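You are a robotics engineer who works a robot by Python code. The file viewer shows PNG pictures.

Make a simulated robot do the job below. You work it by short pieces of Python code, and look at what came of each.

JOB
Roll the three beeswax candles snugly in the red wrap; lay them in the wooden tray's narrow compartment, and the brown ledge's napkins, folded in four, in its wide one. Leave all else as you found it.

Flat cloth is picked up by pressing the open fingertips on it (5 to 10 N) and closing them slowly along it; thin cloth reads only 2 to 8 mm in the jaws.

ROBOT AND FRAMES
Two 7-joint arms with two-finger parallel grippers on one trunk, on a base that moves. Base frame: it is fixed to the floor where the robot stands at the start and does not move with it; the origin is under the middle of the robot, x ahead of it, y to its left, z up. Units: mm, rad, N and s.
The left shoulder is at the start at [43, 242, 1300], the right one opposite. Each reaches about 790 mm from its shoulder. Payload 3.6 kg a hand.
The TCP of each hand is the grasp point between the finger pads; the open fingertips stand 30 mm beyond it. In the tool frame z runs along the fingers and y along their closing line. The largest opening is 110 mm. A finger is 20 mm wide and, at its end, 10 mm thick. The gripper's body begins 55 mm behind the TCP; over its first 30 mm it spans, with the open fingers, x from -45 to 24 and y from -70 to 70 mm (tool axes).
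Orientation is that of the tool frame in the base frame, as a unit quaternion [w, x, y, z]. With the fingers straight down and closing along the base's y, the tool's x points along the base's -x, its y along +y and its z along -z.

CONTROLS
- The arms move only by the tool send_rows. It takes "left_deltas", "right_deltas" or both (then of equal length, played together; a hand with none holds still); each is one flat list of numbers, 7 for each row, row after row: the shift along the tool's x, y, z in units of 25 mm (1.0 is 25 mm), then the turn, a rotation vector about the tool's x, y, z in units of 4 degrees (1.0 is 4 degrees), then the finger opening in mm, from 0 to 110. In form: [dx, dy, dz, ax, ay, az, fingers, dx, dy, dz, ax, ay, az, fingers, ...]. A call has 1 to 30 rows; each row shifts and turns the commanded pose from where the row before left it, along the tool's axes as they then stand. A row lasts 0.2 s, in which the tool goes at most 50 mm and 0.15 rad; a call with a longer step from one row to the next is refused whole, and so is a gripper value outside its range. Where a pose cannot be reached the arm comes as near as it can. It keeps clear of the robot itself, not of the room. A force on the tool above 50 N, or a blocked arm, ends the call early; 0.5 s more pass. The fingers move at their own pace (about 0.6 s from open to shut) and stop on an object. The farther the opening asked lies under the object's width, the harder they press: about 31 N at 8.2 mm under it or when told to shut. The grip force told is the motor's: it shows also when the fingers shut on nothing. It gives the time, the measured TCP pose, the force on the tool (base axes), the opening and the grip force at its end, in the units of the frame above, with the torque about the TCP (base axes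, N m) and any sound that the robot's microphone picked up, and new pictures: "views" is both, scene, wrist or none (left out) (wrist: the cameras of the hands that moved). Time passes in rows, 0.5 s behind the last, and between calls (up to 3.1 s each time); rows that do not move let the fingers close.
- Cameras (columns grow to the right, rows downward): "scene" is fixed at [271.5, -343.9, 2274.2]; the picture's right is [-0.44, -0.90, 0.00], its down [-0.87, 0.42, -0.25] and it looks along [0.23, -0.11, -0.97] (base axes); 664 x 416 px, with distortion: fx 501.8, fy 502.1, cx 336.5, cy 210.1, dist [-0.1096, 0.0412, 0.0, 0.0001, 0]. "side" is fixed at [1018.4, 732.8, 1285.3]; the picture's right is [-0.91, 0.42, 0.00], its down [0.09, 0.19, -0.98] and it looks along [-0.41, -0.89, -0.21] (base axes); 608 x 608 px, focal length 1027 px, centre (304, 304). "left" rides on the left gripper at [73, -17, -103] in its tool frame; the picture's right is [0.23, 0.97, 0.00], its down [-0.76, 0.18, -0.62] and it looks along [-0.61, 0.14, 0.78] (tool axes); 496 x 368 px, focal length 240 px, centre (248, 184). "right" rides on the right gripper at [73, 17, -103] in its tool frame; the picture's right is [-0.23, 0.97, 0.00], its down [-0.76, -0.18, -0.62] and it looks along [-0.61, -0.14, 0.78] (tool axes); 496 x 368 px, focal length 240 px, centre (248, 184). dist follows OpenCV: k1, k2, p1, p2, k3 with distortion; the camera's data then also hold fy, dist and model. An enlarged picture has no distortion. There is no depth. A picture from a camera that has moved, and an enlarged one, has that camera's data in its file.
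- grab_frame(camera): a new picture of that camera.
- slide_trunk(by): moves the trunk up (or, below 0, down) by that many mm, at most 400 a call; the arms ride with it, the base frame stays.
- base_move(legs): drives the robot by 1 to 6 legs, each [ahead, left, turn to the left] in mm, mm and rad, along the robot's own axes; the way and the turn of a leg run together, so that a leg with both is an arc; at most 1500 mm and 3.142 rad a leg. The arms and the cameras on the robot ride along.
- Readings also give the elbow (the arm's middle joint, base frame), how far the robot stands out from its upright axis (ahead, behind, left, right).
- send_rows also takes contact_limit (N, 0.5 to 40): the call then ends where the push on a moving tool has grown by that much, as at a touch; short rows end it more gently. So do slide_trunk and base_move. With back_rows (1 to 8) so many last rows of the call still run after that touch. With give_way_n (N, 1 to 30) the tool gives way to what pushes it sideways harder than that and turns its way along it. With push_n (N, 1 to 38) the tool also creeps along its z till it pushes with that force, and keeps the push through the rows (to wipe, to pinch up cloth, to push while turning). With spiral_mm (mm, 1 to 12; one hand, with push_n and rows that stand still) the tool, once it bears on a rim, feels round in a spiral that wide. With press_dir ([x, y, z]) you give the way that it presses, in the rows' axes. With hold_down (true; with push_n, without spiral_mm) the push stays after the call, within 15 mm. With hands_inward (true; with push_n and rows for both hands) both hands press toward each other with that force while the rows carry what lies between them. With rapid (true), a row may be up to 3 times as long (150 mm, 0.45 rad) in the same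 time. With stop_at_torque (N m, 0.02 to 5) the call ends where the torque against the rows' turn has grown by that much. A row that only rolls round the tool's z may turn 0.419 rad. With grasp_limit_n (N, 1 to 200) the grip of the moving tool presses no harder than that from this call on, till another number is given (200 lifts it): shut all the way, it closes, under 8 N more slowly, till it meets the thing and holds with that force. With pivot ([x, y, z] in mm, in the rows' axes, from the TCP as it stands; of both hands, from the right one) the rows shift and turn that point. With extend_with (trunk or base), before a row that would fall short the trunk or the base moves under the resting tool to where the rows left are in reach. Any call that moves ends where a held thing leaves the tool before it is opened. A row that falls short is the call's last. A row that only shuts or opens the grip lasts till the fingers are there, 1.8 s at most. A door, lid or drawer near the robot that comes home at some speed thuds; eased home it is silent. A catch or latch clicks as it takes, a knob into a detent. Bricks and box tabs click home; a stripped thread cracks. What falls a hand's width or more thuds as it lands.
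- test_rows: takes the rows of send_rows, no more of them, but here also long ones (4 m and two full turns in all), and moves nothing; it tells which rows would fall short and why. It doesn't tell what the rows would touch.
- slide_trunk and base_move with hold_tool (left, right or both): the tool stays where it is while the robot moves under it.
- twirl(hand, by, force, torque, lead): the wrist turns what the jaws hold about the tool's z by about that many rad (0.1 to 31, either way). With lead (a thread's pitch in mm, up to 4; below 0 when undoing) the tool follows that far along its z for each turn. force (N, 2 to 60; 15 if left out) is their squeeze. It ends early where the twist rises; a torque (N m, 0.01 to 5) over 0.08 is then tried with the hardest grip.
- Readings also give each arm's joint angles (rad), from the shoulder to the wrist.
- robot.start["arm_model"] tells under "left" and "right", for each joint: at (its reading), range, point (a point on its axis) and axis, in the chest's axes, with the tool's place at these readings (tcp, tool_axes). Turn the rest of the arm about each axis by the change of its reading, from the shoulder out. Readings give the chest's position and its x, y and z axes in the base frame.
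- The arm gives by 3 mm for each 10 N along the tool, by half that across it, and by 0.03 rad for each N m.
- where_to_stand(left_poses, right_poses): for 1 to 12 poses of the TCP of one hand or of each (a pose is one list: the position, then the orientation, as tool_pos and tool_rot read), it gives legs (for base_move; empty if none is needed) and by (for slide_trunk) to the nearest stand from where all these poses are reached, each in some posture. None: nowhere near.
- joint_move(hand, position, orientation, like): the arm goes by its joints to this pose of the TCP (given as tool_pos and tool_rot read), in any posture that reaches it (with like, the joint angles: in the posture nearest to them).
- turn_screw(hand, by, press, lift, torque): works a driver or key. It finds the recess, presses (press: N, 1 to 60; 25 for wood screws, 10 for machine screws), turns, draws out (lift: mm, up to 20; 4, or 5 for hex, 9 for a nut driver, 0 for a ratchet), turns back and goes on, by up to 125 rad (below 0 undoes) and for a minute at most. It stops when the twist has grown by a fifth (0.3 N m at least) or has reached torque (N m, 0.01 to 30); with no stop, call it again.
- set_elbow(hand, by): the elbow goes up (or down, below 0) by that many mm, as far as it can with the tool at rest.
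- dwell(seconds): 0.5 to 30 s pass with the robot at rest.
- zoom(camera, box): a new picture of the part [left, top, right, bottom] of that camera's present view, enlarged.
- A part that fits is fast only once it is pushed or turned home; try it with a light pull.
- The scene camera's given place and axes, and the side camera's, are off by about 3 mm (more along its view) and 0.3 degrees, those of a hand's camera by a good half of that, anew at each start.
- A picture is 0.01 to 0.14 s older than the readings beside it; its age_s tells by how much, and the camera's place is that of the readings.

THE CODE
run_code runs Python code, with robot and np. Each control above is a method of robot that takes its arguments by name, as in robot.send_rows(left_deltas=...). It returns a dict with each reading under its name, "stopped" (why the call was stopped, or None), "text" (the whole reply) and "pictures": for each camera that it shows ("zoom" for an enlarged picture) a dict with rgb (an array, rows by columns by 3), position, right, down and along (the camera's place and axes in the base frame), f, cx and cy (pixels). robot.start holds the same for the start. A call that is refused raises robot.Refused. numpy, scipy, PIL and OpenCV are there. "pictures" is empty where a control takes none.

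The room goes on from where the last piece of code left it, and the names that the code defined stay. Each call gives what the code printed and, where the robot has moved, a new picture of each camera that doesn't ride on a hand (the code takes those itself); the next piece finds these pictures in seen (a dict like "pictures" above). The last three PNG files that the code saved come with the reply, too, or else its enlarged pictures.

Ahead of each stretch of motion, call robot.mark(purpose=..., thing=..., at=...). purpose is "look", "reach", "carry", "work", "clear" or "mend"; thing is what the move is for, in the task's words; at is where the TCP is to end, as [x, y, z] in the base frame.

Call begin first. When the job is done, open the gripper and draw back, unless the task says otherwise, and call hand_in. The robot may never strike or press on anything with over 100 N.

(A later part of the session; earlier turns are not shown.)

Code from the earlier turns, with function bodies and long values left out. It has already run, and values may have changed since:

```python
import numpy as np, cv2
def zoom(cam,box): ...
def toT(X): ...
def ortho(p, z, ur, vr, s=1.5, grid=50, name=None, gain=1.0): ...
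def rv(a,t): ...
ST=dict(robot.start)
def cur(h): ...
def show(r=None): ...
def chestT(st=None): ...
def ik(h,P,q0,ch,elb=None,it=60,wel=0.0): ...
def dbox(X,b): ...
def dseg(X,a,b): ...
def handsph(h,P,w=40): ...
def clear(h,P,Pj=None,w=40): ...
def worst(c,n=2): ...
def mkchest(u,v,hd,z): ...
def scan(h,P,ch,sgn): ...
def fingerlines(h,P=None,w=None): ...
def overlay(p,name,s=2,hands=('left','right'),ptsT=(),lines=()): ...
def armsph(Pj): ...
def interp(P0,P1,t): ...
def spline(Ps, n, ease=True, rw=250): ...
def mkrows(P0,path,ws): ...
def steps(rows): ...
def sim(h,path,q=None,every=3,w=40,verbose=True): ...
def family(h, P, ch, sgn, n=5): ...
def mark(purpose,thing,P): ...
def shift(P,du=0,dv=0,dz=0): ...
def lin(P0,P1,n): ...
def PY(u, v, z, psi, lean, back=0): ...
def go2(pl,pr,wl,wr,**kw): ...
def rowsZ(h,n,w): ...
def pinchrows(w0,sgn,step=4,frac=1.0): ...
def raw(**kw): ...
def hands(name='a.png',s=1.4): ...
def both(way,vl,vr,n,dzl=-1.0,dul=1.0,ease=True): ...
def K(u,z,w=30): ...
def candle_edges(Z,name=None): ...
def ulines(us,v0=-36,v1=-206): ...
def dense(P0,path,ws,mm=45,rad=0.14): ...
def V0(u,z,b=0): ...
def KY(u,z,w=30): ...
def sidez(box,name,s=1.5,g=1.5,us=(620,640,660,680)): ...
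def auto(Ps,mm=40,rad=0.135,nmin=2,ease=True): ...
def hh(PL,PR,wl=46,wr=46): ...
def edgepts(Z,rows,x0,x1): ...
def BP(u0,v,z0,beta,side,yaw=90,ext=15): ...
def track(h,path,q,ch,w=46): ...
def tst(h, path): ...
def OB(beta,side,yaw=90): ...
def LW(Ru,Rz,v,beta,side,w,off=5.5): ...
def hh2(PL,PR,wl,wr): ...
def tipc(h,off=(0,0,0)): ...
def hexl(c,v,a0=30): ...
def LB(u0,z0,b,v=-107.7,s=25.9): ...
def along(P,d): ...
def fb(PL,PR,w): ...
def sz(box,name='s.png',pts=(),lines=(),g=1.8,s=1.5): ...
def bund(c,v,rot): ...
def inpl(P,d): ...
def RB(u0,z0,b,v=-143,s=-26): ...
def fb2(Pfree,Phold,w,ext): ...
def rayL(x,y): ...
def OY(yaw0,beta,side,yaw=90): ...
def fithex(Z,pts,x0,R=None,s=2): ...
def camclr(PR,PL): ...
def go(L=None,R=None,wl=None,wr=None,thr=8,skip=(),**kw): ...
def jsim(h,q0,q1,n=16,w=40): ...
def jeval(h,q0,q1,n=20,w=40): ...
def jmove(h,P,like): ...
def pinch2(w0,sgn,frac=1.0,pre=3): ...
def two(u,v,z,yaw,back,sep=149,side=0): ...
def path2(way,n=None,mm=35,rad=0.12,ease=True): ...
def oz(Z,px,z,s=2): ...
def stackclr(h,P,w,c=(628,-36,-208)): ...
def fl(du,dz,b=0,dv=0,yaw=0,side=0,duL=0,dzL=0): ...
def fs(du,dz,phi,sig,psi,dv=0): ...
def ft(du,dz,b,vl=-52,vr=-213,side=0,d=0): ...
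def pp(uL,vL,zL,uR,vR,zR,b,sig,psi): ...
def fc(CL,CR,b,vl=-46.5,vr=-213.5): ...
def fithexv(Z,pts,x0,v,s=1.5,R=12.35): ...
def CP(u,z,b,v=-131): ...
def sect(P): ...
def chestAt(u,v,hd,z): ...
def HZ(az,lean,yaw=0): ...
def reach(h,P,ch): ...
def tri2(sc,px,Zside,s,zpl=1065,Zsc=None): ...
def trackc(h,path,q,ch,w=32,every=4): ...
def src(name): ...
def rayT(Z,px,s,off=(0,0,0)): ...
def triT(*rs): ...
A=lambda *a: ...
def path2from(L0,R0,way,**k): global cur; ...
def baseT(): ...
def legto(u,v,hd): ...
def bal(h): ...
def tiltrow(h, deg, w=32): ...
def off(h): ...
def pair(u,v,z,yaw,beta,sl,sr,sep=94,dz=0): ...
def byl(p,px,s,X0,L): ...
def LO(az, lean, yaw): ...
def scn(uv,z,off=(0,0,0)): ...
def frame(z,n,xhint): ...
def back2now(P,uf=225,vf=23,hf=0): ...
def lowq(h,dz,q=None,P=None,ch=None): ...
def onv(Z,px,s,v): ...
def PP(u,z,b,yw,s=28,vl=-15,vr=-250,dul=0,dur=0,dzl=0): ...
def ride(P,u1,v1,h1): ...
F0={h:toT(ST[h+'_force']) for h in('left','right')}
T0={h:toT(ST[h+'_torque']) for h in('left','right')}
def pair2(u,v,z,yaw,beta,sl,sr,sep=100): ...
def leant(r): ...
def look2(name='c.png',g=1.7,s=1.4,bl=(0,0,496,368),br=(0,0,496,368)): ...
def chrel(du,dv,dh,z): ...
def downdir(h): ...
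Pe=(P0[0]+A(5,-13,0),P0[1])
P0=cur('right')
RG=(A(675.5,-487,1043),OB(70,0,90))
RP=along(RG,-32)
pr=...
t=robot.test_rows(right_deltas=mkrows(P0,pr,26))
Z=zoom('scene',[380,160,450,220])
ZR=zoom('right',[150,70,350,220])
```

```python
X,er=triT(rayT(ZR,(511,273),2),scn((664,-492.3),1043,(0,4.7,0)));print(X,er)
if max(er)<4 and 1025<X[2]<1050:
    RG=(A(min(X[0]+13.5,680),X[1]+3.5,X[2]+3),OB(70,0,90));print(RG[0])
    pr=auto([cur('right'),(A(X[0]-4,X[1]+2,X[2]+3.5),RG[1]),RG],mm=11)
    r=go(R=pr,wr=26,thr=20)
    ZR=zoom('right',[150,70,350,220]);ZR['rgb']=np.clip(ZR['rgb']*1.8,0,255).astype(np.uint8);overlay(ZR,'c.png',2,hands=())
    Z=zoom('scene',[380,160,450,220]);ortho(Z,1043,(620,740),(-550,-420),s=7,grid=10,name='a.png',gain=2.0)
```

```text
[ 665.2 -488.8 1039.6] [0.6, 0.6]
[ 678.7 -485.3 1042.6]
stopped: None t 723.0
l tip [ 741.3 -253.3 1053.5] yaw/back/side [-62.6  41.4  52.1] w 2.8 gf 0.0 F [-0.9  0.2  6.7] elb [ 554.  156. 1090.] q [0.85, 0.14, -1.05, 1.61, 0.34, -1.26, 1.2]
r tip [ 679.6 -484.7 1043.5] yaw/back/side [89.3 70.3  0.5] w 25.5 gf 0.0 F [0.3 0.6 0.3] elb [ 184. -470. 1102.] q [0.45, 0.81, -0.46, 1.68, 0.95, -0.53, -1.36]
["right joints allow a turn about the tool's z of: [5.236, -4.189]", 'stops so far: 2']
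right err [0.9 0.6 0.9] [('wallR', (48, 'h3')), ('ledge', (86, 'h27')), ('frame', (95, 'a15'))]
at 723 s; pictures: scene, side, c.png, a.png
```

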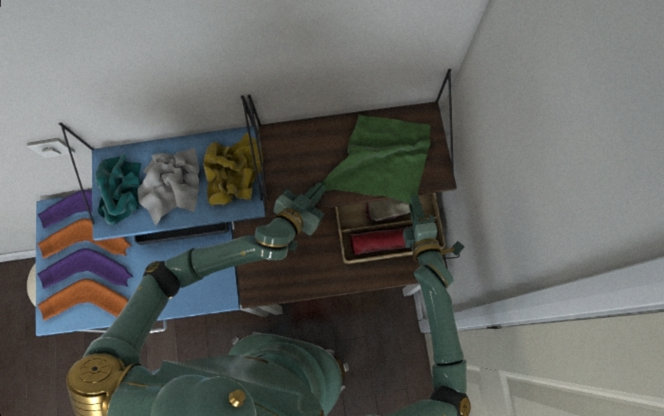

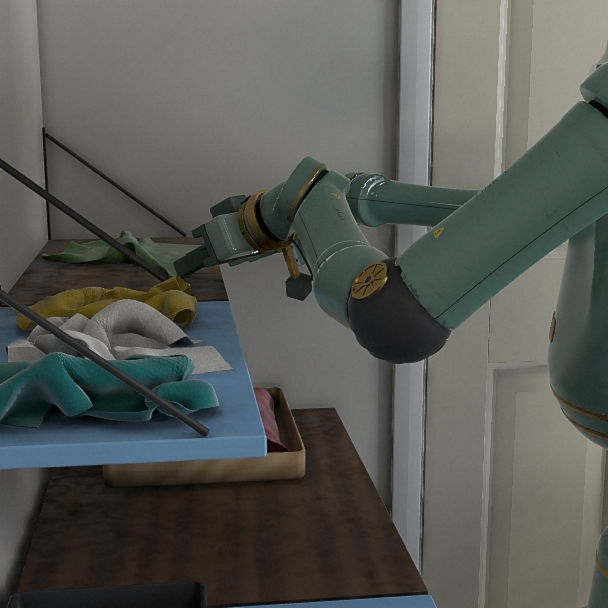

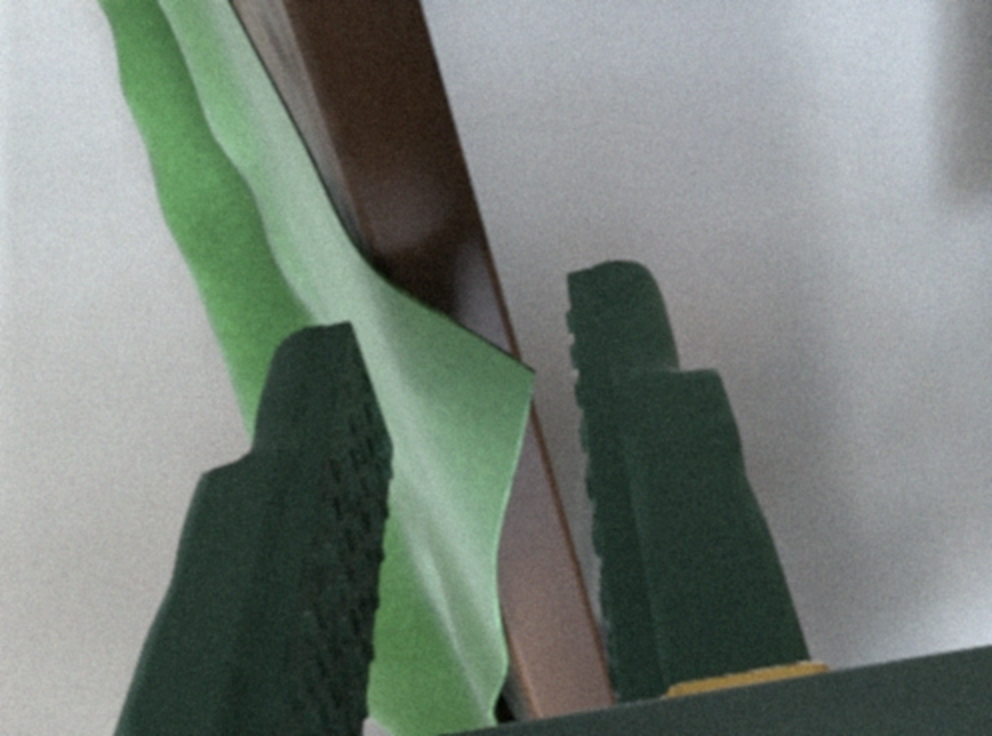

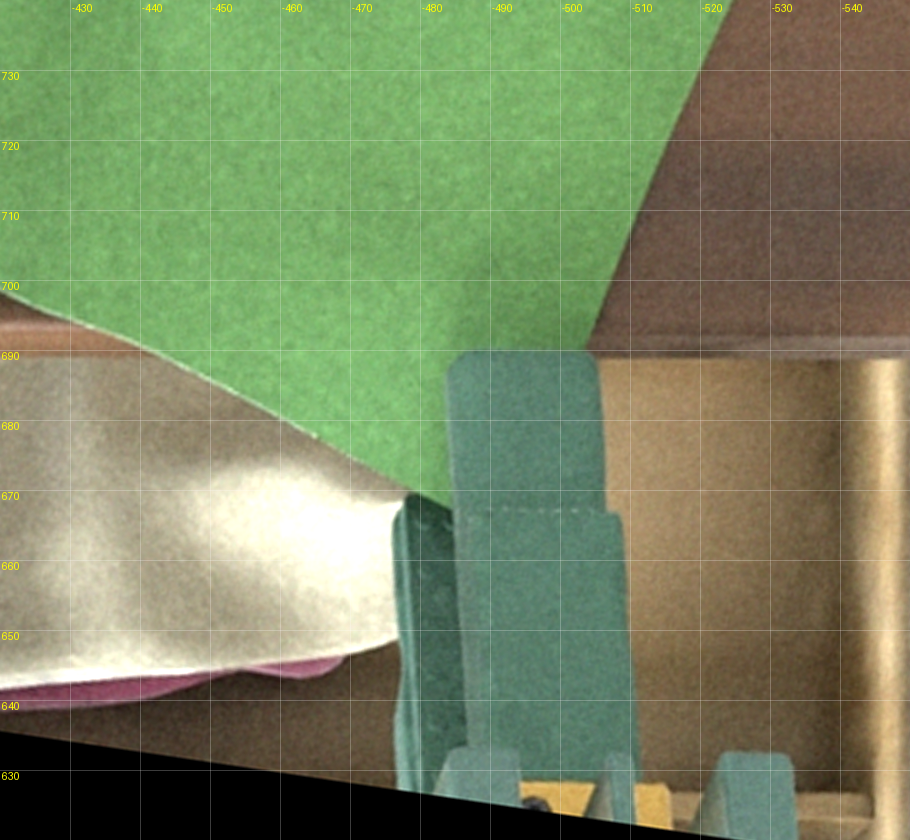

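```python
P0=cur('right');mark('reach','green napkin, near-right corner',P0)
r=go(R=[shift(P0,0,0,1.5),shift(P0,0,0,2.5),shift(P0,0,0,2.5),shift(P0,0,0,2.5)],wr=[14,6,0,0],thr=20)
if r is not None and ST['right_grip_width']>0.8:
    P0=cur('left');Lh=(A(741,-262,1080),HZ(65,18))
    pl=auto([P0,(A(738,-252,1068),HZ(44,56)),(A(737,-256,1078),HZ(55,36)),Lh],mm=25,rad=0.11);print(len(pl))
    ql=sim('left',pl,w=24,every=3)
    t=robot.test_rows(left_deltas=mkrows(P0,pl,24));print(t['text'][:300])
    if 'every row' in t['text']:
        mark('reach','green napkin, near-left corner',(A(743,-270,1054),Lh[1]))
        r=go(L=pl,wl=[3,3]+[24]*(len(pl)-2),thr=12)
        ZL=zoom('left',[140,50,360,215]);ortho(ZL,1046,(690,790),(-310,-210),s=9,grid=10,name='c.png',gain=1.6)
        Zs=sz([130,220,230,295],'b.png',g=2.2,s=1.2)
```

```text
stopped: None t 724.1
l tip [ 741.3 -253.3 1053.5] yaw/back/side [-62.6  41.4  52.1] w 2.8 gf 0.0 F [-0.3  0.   6.5] elb [ 554.  156. 1090.] q [0.85, 0.14, -1.05, 1.61, 0.34, -1.26, 1.2]
r tip [ 678.9 -484.9 1045.6] yaw/back/side [89.3 70.3  0.5] w 1.8 gf 31.7 F [0.1 0.3 0.2] elb [ 183. -472. 1103.] q [0.45, 0.81, -0.45, 1.69, 0.95, -0.54, -1.35]
["right joints allow a turn about the tool's z of: [5.236, -4.189]", 'stops so far: 2']
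right err [-0.7 -0.1 -0.4] [('wallR', (48, 'h3')), ('ledge', (88, 'h27')), ('frame', (94, 'a15'))]
11
0 [ 740. -253. 1061.] e0 elb [ 559.  153. 1096.] [0.88, 0.13, -1.03, 1.62, 0.44, -1.32, 1.17] [('bluenap', (16, 'h26')), ('ledge', (38, 'h25'))]
3 [ 737. -253. 1074.] e0 elb [ 578.  137. 1128.] [1.0, 0.1, -0.97, 1.55, 0.84, -1.52, 1.03] [('bluenap', (38, 'h26')), ('rod', (62, 'h25'))]
6 [ 737. -257. 1079.] e0 elb [ 591.  103. 1172.] [1.16, 0.02, -0.94, 1.3, 1.22, -1.72, 0.86] [('bluenap', (61, 'h3')), ('rod', (74, 'h25'))]
9 [ 740. -261. 1080.] e0 elb [ 586.   62. 1215.] [1.3, -0.12, -0.92, 0.96, 1.42, -1.85, 0.68] [('bluenap', (73, 'h3')), ('rod', (85, 'h25'))]
10 [ 741. -262. 1080.] e0 elb [ 582.   51. 1227.] [1.33, -0.16, -0.91, 0.86, 1.44, -1.87, 0.63] [('bluenap', (77, 'h3')), ('rod', (88, 'h25'))]
left min [('bluenap', (16, 'h26', 0)), ('ledge', (38, 'h25', 0)), ('rod', (45, 'h25', 0)), ('wallB', (147, 'h23', 10))]
every row is in reach
stopped: None t 727.0
l tip [ 741.3 -262.1 1077. ] yaw/back/side [-66.3   7.   16.2] w 23.8 gf 0.1 F [-0.1 -0.3  0. ] elb [ 581.   49. 1225.] q [1.33, -0.16, -0.9, 0.85, 1.44, -1.88, 0.62]
r tip [ 679.4 -485.2 1045.2] yaw/back/side [89.3 70.3  0.5] w 1.8 gf 31.1 F [0.1 0.7 0.2] elb [ 183. -472. 1103.] q [0.45, 0.81, -0.45, 1.69, 0.95, -0.54, -1.35]
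["left joints allow a turn about the tool's z of: [3.491, -2.443]", 'stops so far: 2']
left err [ 0.3 -0.1 -3. ] [('bluenap', (75, 'h3')), ('rod', (86, 'h25')), ('ledge', (100, 'h28'))]
at 727 s; pictures: scene, side, c.png, b.png
```

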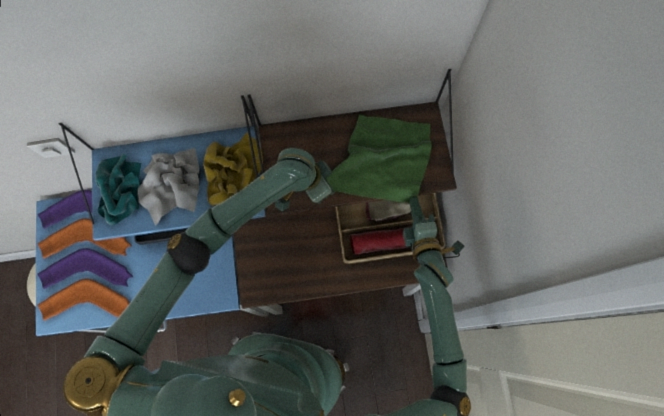

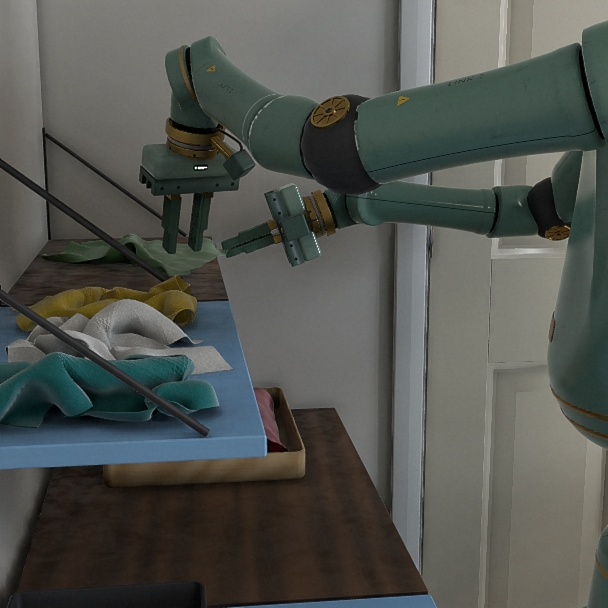

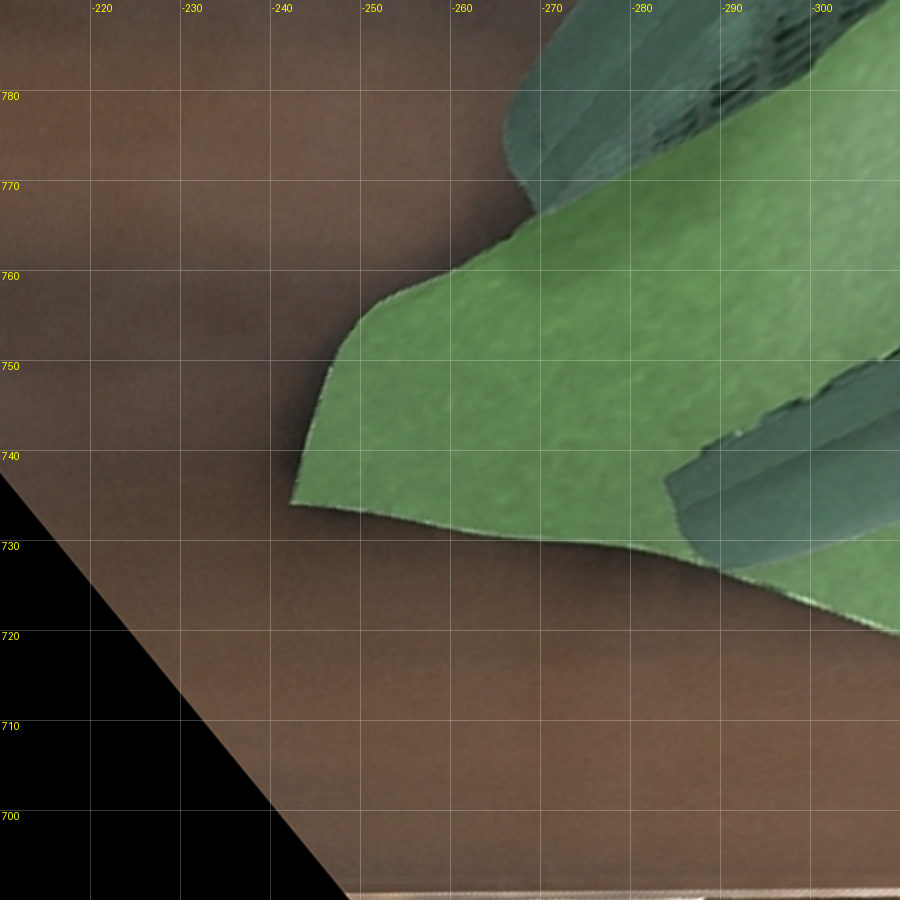

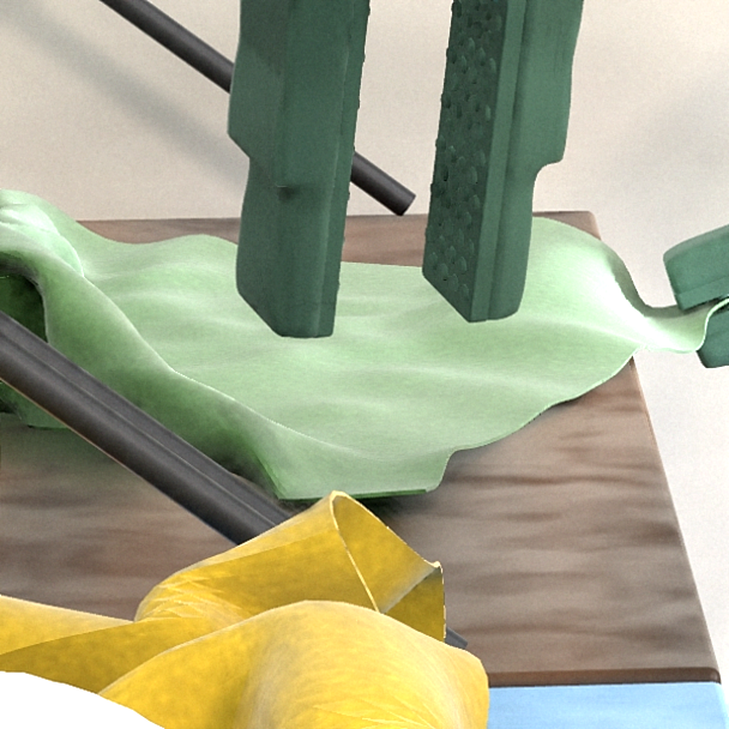

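```python
F0['left']=toT(ST['left_force']);T0['left']=toT(ST['left_torque'])
Lg=(A(749.5,-271.5,1056),HZ(65,18))
pl=auto([cur('left'),(A(747,-268,1064),Lg[1]),Lg],mm=9)
r=go(L=pl,wl=24,thr=12)
if r is not None:
    r=raw(left_deltas=[0.,0,0,0,0,0,24.]*5,push_n=8,press_dir=downdir('left'));bal('left')
    ZL=zoom('left',[170,90,330,210]);ZL['rgb']=np.clip(ZL['rgb']*1.6,0,255).astype(np.uint8);overlay(ZL,'c.png',1.8,hands=())
    Zs=sz([130,220,230,295],'b.png',g=2.2,s=1.2)
```

```text
stopped: None t 728.1
l tip [ 749.6 -271.4 1055.4] yaw/back/side [-66.1   7.5  16.3] w 23.8 gf 0.2 F [-0.2 -0.4  0.1] elb [ 573.   37. 1228.] q [1.33, -0.21, -0.91, 0.72, 1.37, -1.76, 0.52]
r tip [ 679.5 -485.1 1045.1] yaw/back/side [89.3 70.3  0.5] w 1.8 gf 31.1 F [0.1 0.6 0.2] elb [ 183. -472. 1102.] q [0.45, 0.81, -0.45, 1.69, 0.95, -0.54, -1.35]
["left joints allow a turn about the tool's z of: [3.491, -2.443]", 'stops so far: 2']
left err [ 0.1  0.1 -0.6] [('bluenap', (64, 'h3')), ('ledge', (78, 'h27')), ('rod', (82, 'h25'))]
stopped: None t 729.3
l tip [ 749.3 -271.4 1048.4] yaw/back/side [-66.1   7.8  16.4] w 23.8 gf 0.1 F [-0.3 -0.3  8.6] elb [ 573.   37. 1224.] q [1.32, -0.21, -0.92, 0.72, 1.35, -1.73, 0.5]
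r tip [ 678.7 -485.  1045.4] yaw/back/side [89.3 70.3  0.5] w 1.8 gf 30.5 F [0.3 0.5 0.1] elb [ 183. -472. 1103.] q [0.45, 0.81, -0.45, 1.69, 0.95, -0.54, -1.35]
['stops so far: 2']
left F [-0.2  0.   8.6] T [0. 0. 0.] offset along tool y (mm) -1.7 tool y [0.9 0.4 0. ]
at 729 s; pictures: scene, side, c.png, b.png
```

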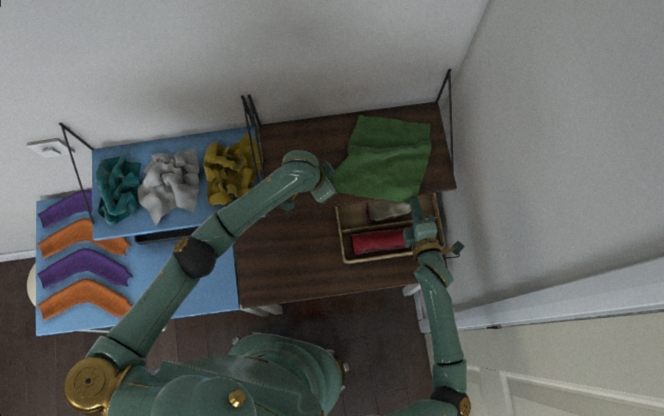

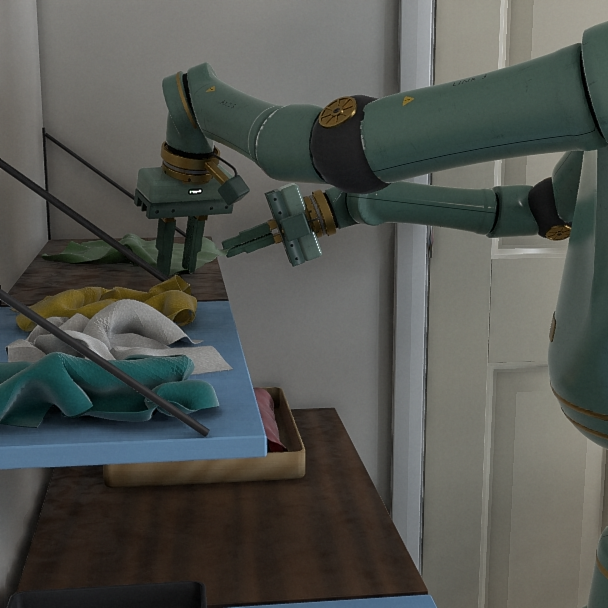

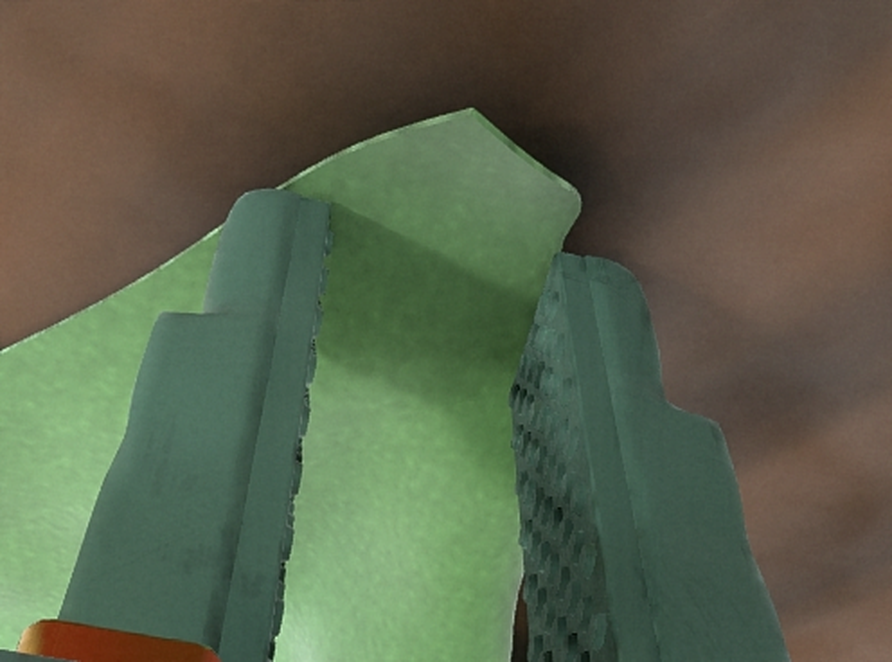

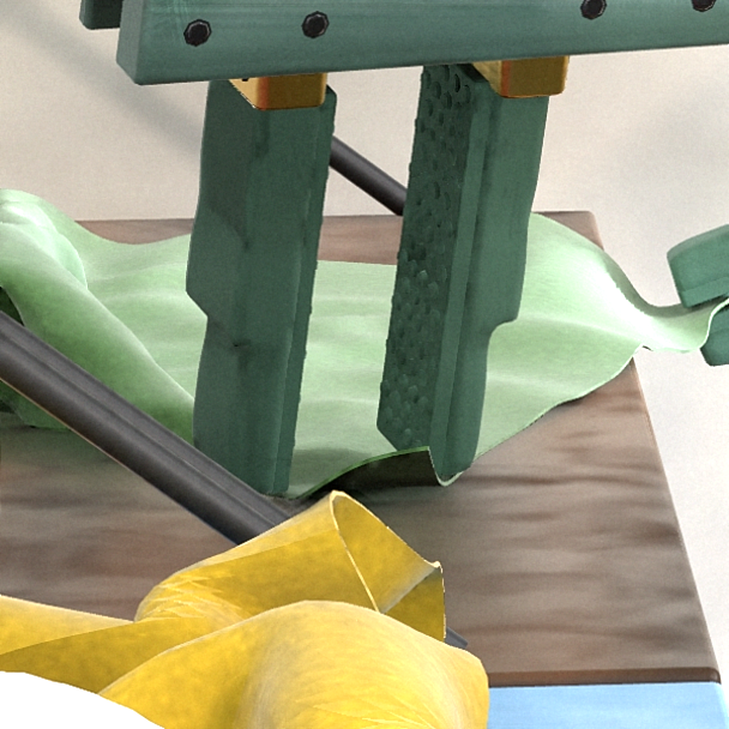

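```python
mark('work','green napkin, near-left corner',cur('left'))
r=raw(left_deltas=pinch2(24,0,pre=0),push_n=8,press_dir=downdir('left'))
ZL=zoom('left',[170,90,330,210]);ZL['rgb']=np.clip(ZL['rgb']*1.6,0,255).astype(np.uint8);overlay(ZL,'c.png',1.8,hands=())
Zs=sz([130,220,230,295],'b.png',g=2.2,s=1.2)
```

```text
stopped: None t 736.1
l tip [ 749.1 -271.6 1048.4] yaw/back/side [-65.9   8.   16.4] w 3.8 gf 3.0 F [-0.3 -1.8  6.5] elb [ 572.   38. 1223.] q [1.32, -0.21, -0.91, 0.72, 1.35, -1.74, 0.51]
r tip [ 678.9 -484.8 1045.5] yaw/back/side [89.3 70.3  0.5] w 1.8 gf 31.5 F [0.2 1.5 0.2] elb [ 183. -472. 1103.] q [0.45, 0.81, -0.45, 1.69, 0.95, -0.54, -1.35]
['stops so far: 2']
at 736 s; pictures: scene, side, c.png, b.png
```

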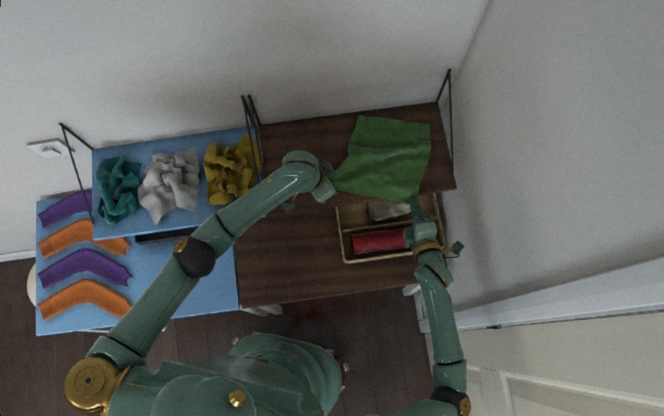

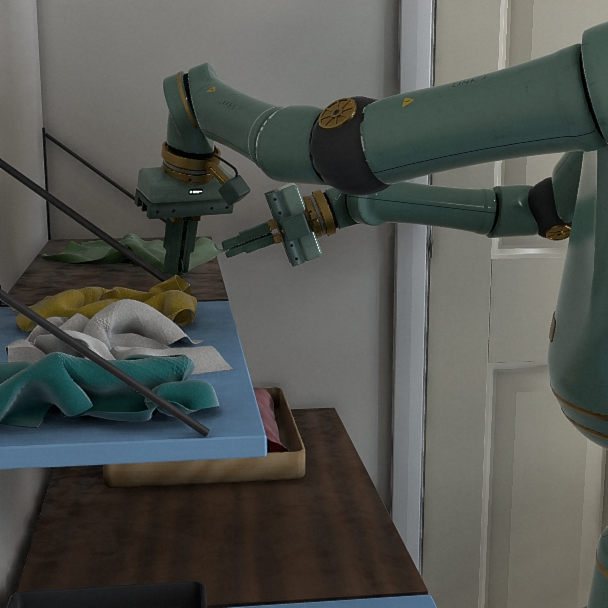

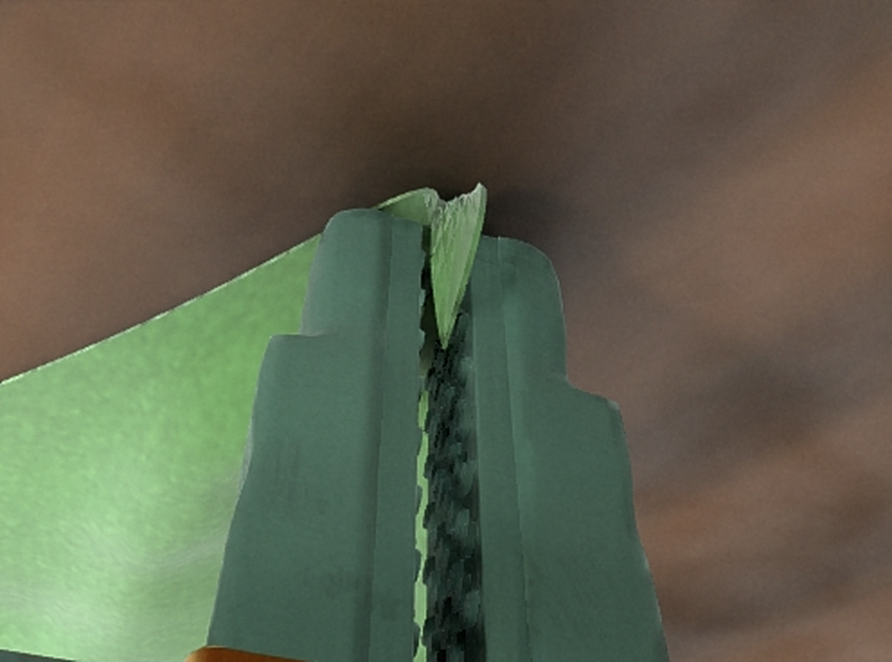

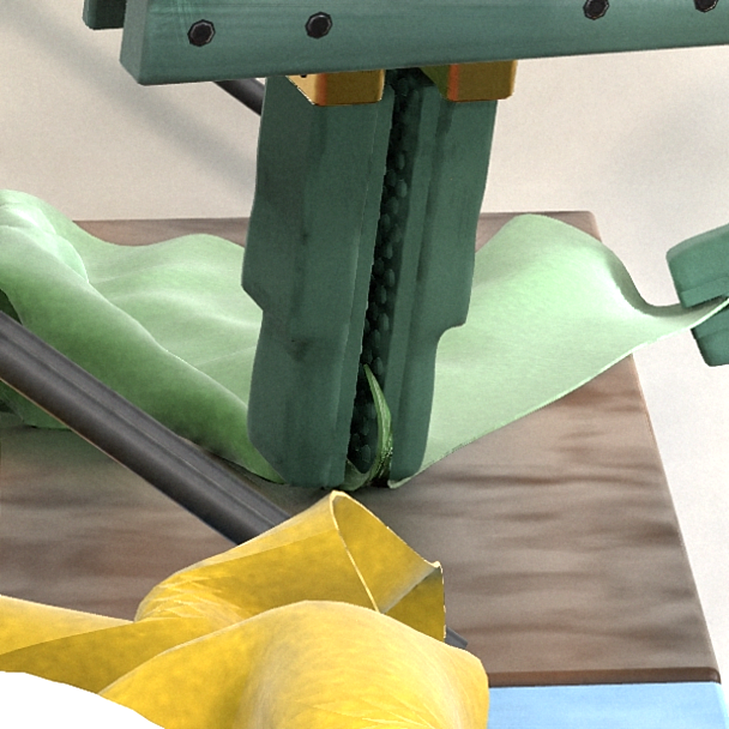

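```python
c,Ax=chestT();hb=np.degrees(np.arctan2(Ax[0][1],Ax[0][0]));bc=c-rv([0,0,1],np.radians(hb))@A(23.9+(1300.7-c[2])*0.265,0,0);print(bc,hb,baseT())
u0,v0,h0=bc[0],bc[1],hb
def back2now(P,uf,vf,hf=0):
    Rz=rv([0,0,1],np.radians(h0-hf));return (Rz@(P[0]-A(uf,vf,0))+A(u0,v0,0),Rz@P[1])
HL=(A(516,-24,1050),OB(4,28,-90));HR=(A(516,-243,1050),OB(4,-28,90))
EL,ER=back2now(HL,u0,v0),back2now(HR,u0,v0);print(EL[0],ER[0])
way=[((A(738,-268,1074),HZ(67,20)),(A(672,-475,1070),OB(62,-2,90))),
((A(690,-230,1112),HZ(74,24)),(A(648,-441,1112),OB(42,-12,90))),
((A(610,-184,1128),OB(7,27,-88)),(A(592,-400,1128),OB(18,-22,90))),
((A(540,-155,1100),OY(-10,5,28,-90)),(A(495,-368,1100),OY(-10,7,-28,90))),(EL,ER)]
pl,pr=path2(way,mm=28,rad=0.11);print(len(pl),[round(np.linalg.norm(a[0]-b[0])) for a,b in zip(pl,pr)])
ql=sim('left',pl,w=4,every=3);qr=sim('right',pr,w=2,every=3)
t=robot.test_rows(left_deltas=mkrows(cur('left'),pl,0),right_deltas=mkrows(cur('right'),pr,0));print(t['text'][:600])
```

```text
[ 204.1   11.9 1301.1] -20.919034869382983 (np.float64(203.45514619474608), np.float64(11.140174454401706), np.float64(-20.960059612304402))
[ 482.6 -133.  1050. ] [ 404.4 -337.5 1050. ]
22 [222, 219, 217, 214, 214, 214, 215, 215, 215, 216, 217, 217, 217, 217, 218, 218, 218, 218, 218, 218, 219, 219]
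0 [ 746. -271. 1057.] e0 elb [ 575.   42. 1222.] [1.31, -0.19, -0.91, 0.77, 1.36, -1.76, 0.53] [('bluenap', (63, 'h3')), ('ledge', (80, 'h27'))]
3 [ 729. -262. 1085.] e0 elb [ 586.   64. 1210.] [1.28, -0.11, -0.89, 1.01, 1.44, -1.89, 0.63] [('bluenap', (75, 'h3')), ('rod', (93, 'h25'))]
6 [ 695. -234. 1110.] e0 elb [ 598.  103. 1188.] [1.21, 0.02, -0.88, 1.36, 1.58, -2.04, 0.78] [('bluenap', (74, 'a9')), ('rod', (107, 'h25'))]
9 [ 642. -201. 1125.] e0 elb [ 605.  141. 1172.] [1.16, 0.14, -0.9, 1.72, 1.69, -2.13, 0.85] [('bluenap', (59, 'a9')), ('ledge', (99, 'a9'))]
12 [ 585. -173. 1123.] e0 elb [ 605.  168. 1158.] [1.1, 0.23, -0.93, 1.98, 1.77, -2.16, 0.87] [('bluenap', (53, 'a9')), ('ledge', (87, 'a9'))]
15 [ 537. -154. 1098.] e0 elb [ 592.  185. 1131.] [1.0, 0.26, -0.95, 2.13, 1.77, -2.14, 0.81] [('bluenap', (57, 'a9')), ('ledge', (77, 'a9'))]
18 [ 503. -141. 1072.] e0 elb [ 576.  197. 1106.] [0.9, 0.28, -0.98, 2.21, 1.74, -2.13, 0.73] [('bluenap', (71, 'a9')), ('ledge', (76, 'a9'))]
21 [ 483. -133. 1050.] e0 elb [ 560.  206. 1087.] [0.81, 0.29, -1.0, 2.24, 1.69, -2.11, 0.65] [('ledge', (84, 'a9')), ('bluenap', (87, 'a9'))]
left min [('bluenap', (52, 'a9', 13)), ('ledge', (75, 'a9', 16)), ('rod', (83, 'h25', 0)), ('wallB', (142, 'h23', 0))]
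0 [ 677. -482. 1054.] e0 elb [ 185. -478. 1111.] [0.49, 0.84, -0.47, 1.72, 1.0, -0.63, -1.31] [('wallR', (49, 'h3')), ('ledge', (90, 'h28'))]
3 [ 667. -468. 1082.] e0 elb [ 199. -498. 1145.] [0.65, 0.91, -0.54, 1.77, 1.26, -0.95, -1.2] [('wallR', (54, 'h3')), ('frame', (82, 'a13'))]
6 [ 651. -444. 1110.] e0 elb [ 226. -511. 1181.] [0.89, 0.93, -0.64, 1.75, 1.63, -1.33, -1.09] [('wallR', (62, 'h3')), ('frame', (70, 'a12'))]
9 [ 618. -416. 1125.] e0 elb [ 251. -516. 1213.] [1.1, 0.91, -0.78, 1.68, 2.0, -1.7, -0.88] [('wallR', (64, 'a9')), ('frame', (65, 'a11'))]
12 [ 563. -389. 1123.] e0 elb [ 236. -525. 1230.] [1.16, 0.99, -0.87, 1.76, 2.26, -1.84, -0.65] [('wallR', (55, 'a9')), ('frame', (64, 'a11'))]
15 [ 491. -367. 1098.] e0 elb [ 174. -536. 1237.] [1.03, 1.19, -0.87, 2.0, 2.31, -1.71, -0.53] [('wallR', (44, 'a9')), ('frame', (77, 'a13'))]
18 [ 439. -349. 1072.] e0 elb [ 119. -537. 1256.] [0.87, 1.37, -0.86, 2.22, 2.18, -1.47, -0.5] [('wallR', (43, 'a9')), ('frame', (104, 'a14'))]
21 [ 404. -338. 1050.] e0 elb [  87. -533. 1278.] [0.76, 1.5, -0.89, 2.35, 2.06, -1.26, -0.5] [('wallR', (47, 'a9')), ('frame', (128, 'a15'))]
right min [('wallR', (43, 'a9', 16)), ('frame', (63, 'a11', 10)), ('ledge', (90, 'h28', 0)), ('rod', (170, 'h13', 0))]
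every row is in reach
at 736 s; pictures: scene, side
```

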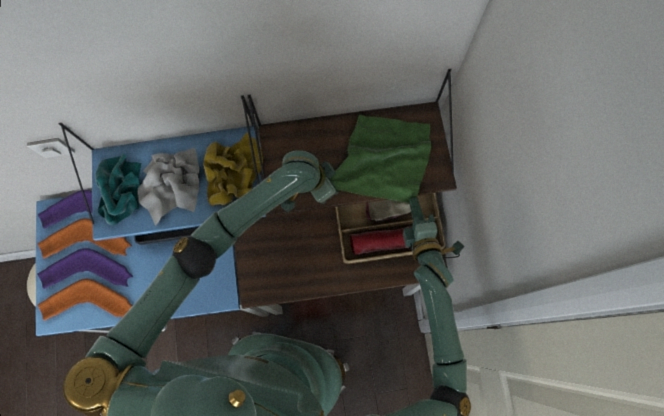

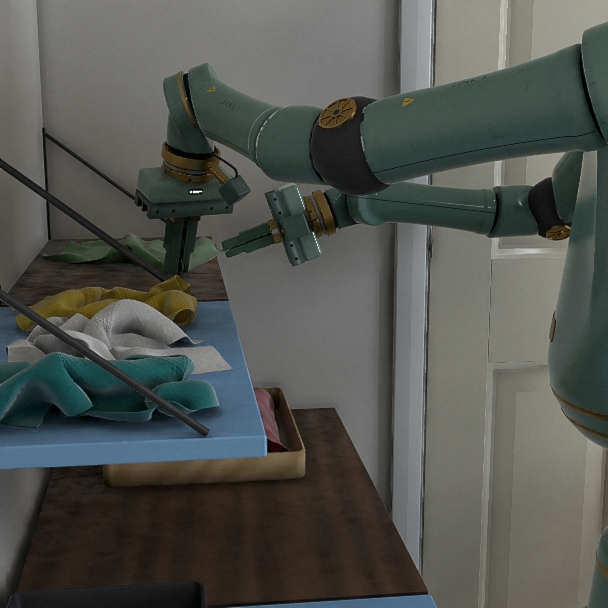

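```python
pl,pr=path2(way[:3],mm=28,rad=0.11);print(len(pl))
mark('carry','green napkin',ER)
r=go(L=pl,R=pr,wl=0,wr=0,thr=25)
hands('c.png')
```

```text
12
stopped: None t 739.0
l tip [ 610.1 -183.3 1125. ] yaw/back/side [-91.2   5.9  26.9] w 2.0 gf 31.2 F [-0.3 -1.1  0.1] elb [ 607.  160. 1166.] q [1.13, 0.2, -0.93, 1.89, 1.74, -2.15, 0.87]
r tip [ 592.6 -400.9 1128.3] yaw/back/side [ 96.9  16.6 -22.8] w 1.5 gf 31.0 F [0.6 0.9 0. ] elb [ 257. -518. 1231.] q [1.2, 0.92, -0.88, 1.66, 2.22, -1.85, -0.76]
["left joints allow a turn about the tool's z of: [4.014, -2.094]", "right joints allow a turn about the tool's z of: [4.014, -2.793]", 'stops so far: 2']
left err [ 0.1  0.7 -3. ] [('bluenap', (54, 'a9')), ('ledge', (92, 'a9')), ('rod', (160, 'h25'))]
right err [ 0.6 -0.9  0.3] [('wallR', (62, 'a9')), ('frame', (62, 'a11')), ('ledge', (180, 'h27'))]
at 739 s; pictures: scene, side, c.png
```

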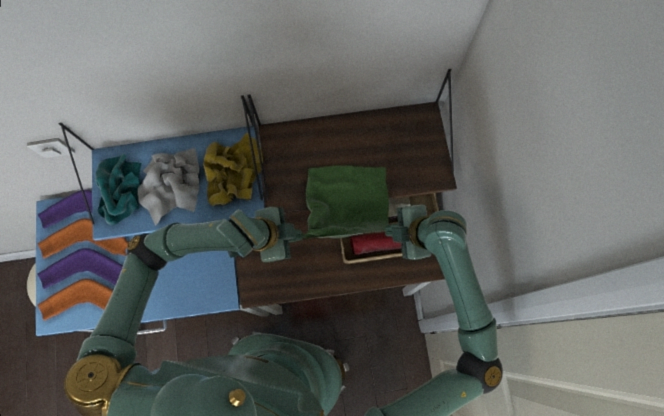

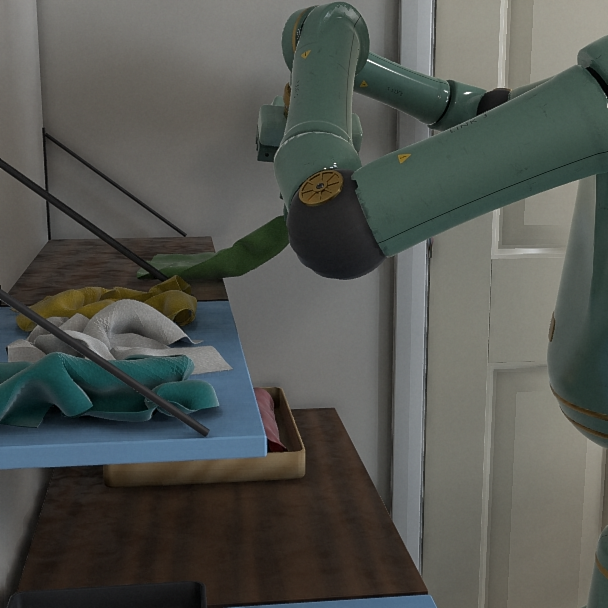

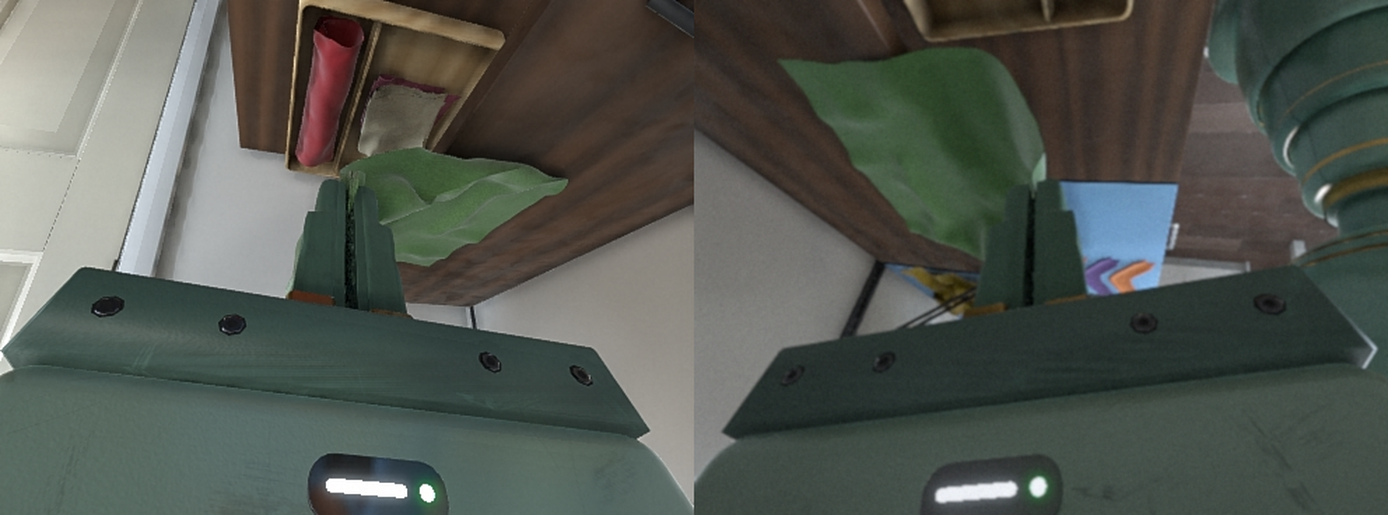

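```python
mark('carry','green napkin',ER)
r=robot.set_elbow(hand='right',by=-42);show(r)
HL=(A(516,-25,1050),OB(4,28,-90));HR=(A(516,-241,1050),OB(4,-28,90))
EL,ER=back2now(HL,u0,v0),back2now(HR,u0,v0)
pl,pr=path2([((A(540,-156,1102),OY(-10,5,28,-90)),(A(495,-367,1102),OY(-10,7,-28,90))),(EL,ER)],mm=26,rad=0.1)
ql=sim('left',pl,w=4,every=4);qr=sim('right',pr,w=2,every=4)
t=robot.test_rows(left_deltas=mkrows(cur('left'),pl,0),right_deltas=mkrows(cur('right'),pr,0));print(t['text'][:300])
if 'every row' in t['text'] and r['stopped'] is None:
    r=go(L=pl,R=pr,wl=0,wr=0,thr=30)
    if r is not None and r['stopped'] is None and toT(ST['right_elbow'])[1]>-525:
        mark('carry','green napkin',HR)
        r=robot.base_move(legs=[[0.,0.,float(np.radians(-h0))]]);show(r);print(baseT(),chestT()[0])
Zs=sz([250,200,608,560],'b.png',g=1.8,s=1.4)
hands('c.png')
```

```text
stopped: None t 740.2
l tip [ 610.2 -183.8 1125.1] yaw/back/side [-91.2   5.9  26.9] w 2.0 gf 31.4 F [-0.3 -0.9  0. ] elb [ 608.  159. 1165.] q [1.13, 0.2, -0.93, 1.89, 1.74, -2.15, 0.87]
r tip [ 592.8 -400.5 1127.9] yaw/back/side [ 97.1  16.5 -23. ] w 1.5 gf 31.0 F [0.2 1.2 0.2] elb [ 273. -500. 1190.] q [1.04, 0.8, -0.59, 1.66, 2.21, -2.11, -0.63]
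0 [ 602. -180. 1124.] e0 elb [ 607.  162. 1163.] [1.13, 0.21, -0.93, 1.92, 1.75, -2.15, 0.87] [('bluenap', (53, 'a9')), ('ledge', (90, 'a9'))]
4 [ 547. -159. 1105.] e0 elb [ 598.  181. 1139.] [1.04, 0.26, -0.96, 2.1, 1.78, -2.14, 0.83] [('bluenap', (52, 'a9')), ('ledge', (78, 'a9'))]
8 [ 496. -139. 1066.] e0 elb [ 575.  199. 1102.] [0.89, 0.29, -0.99, 2.22, 1.73, -2.12, 0.72] [('bluenap', (72, 'a9')), ('ledge', (76, 'a9'))]
10 [ 482. -134. 1050.] e0 elb [ 563.  205. 1088.] [0.83, 0.29, -1.01, 2.24, 1.69, -2.1, 0.65] [('ledge', (81, 'a9')), ('bluenap', (84, 'a9'))]
left min [('bluenap', (51, 'a9', 2)), ('ledge', (74, 'a9', 6)), ('rod', (156, 'a9', 7)), ('bin', (279, 'a9', 10))]
0 [ 581. -397. 1126.] e0 elb [ 264. -504. 1190.] [1.02, 0.83, -0.59, 1.69, 2.23, -2.1, -0.59] [('frame', (73, 'a11')), ('wallR', (76, 'a9'))]
4 [ 505. -371. 1106.] e0 elb [ 198. -522. 1194.] [0.85, 1.03, -0.57, 1.95, 2.32, -1.98, -0.41] [('wallR', (58, 'a9')), ('frame', (78, 'a12'))]
8 [ 427. -344. 1066.] e0 elb [ 108. -528. 1220.] [0.43, 1.3, -0.39, 2.27, 2.16, -1.6, -0.39] [('wallR', (52, 'a9')), ('frame', (115, 'a14'))]
10 [ 405. -336. 1050.] e0 elb [  85. -529. 1247.] [0.25, 1.41, -0.33, 2.36, 2.06, -1.4, -0.42] [('wallR', (51, 'a9')), ('frame', (131, 'a15'))]
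right min [('wallR', (51, 'a9', 9)), ('frame', (72, 'a11', 1)), ('ledge', (181, 'h9', 0)), ('rod', (250, 'h9', 0))]
every row is in reach
stopped: None t 742.9
l tip [ 482.5 -134.  1050.1] yaw/back/side [-110.5   -6.4   27.7] w 2.0 gf 31.4 F [-0.3 -0.6  0.2] elb [ 563.  207. 1090.] q [0.83, 0.3, -1.01, 2.24, 1.68, -2.09, 0.64]
r tip [ 404.9 -335.4 1049.6] yaw/back/side [ 73.3  13.1 -25.3] w 1.5 gf 31.2 F [0.4 1.2 0.1] elb [  84. -529. 1248.] q [0.24, 1.41, -0.32, 2.36, 2.05, -1.4, -0.43]
["left joints allow a turn about the tool's z of: [3.665, -2.269]", "right joints allow a turn about the tool's z of: [3.491, -3.316]", 'stops so far: 2']
left err [ 0.3 -0.1  0.1] [('ledge', (82, 'a9')), ('bluenap', (84, 'a9')), ('rod', (158, 'a9'))]
right err [-0.2  0.2 -0.4] [('wallR', (51, 'a9')), ('frame', (132, 'a15')), ('ledge', (259, 'h7'))]
at 744 s; pictures: scene, side, b.png, c.png
```

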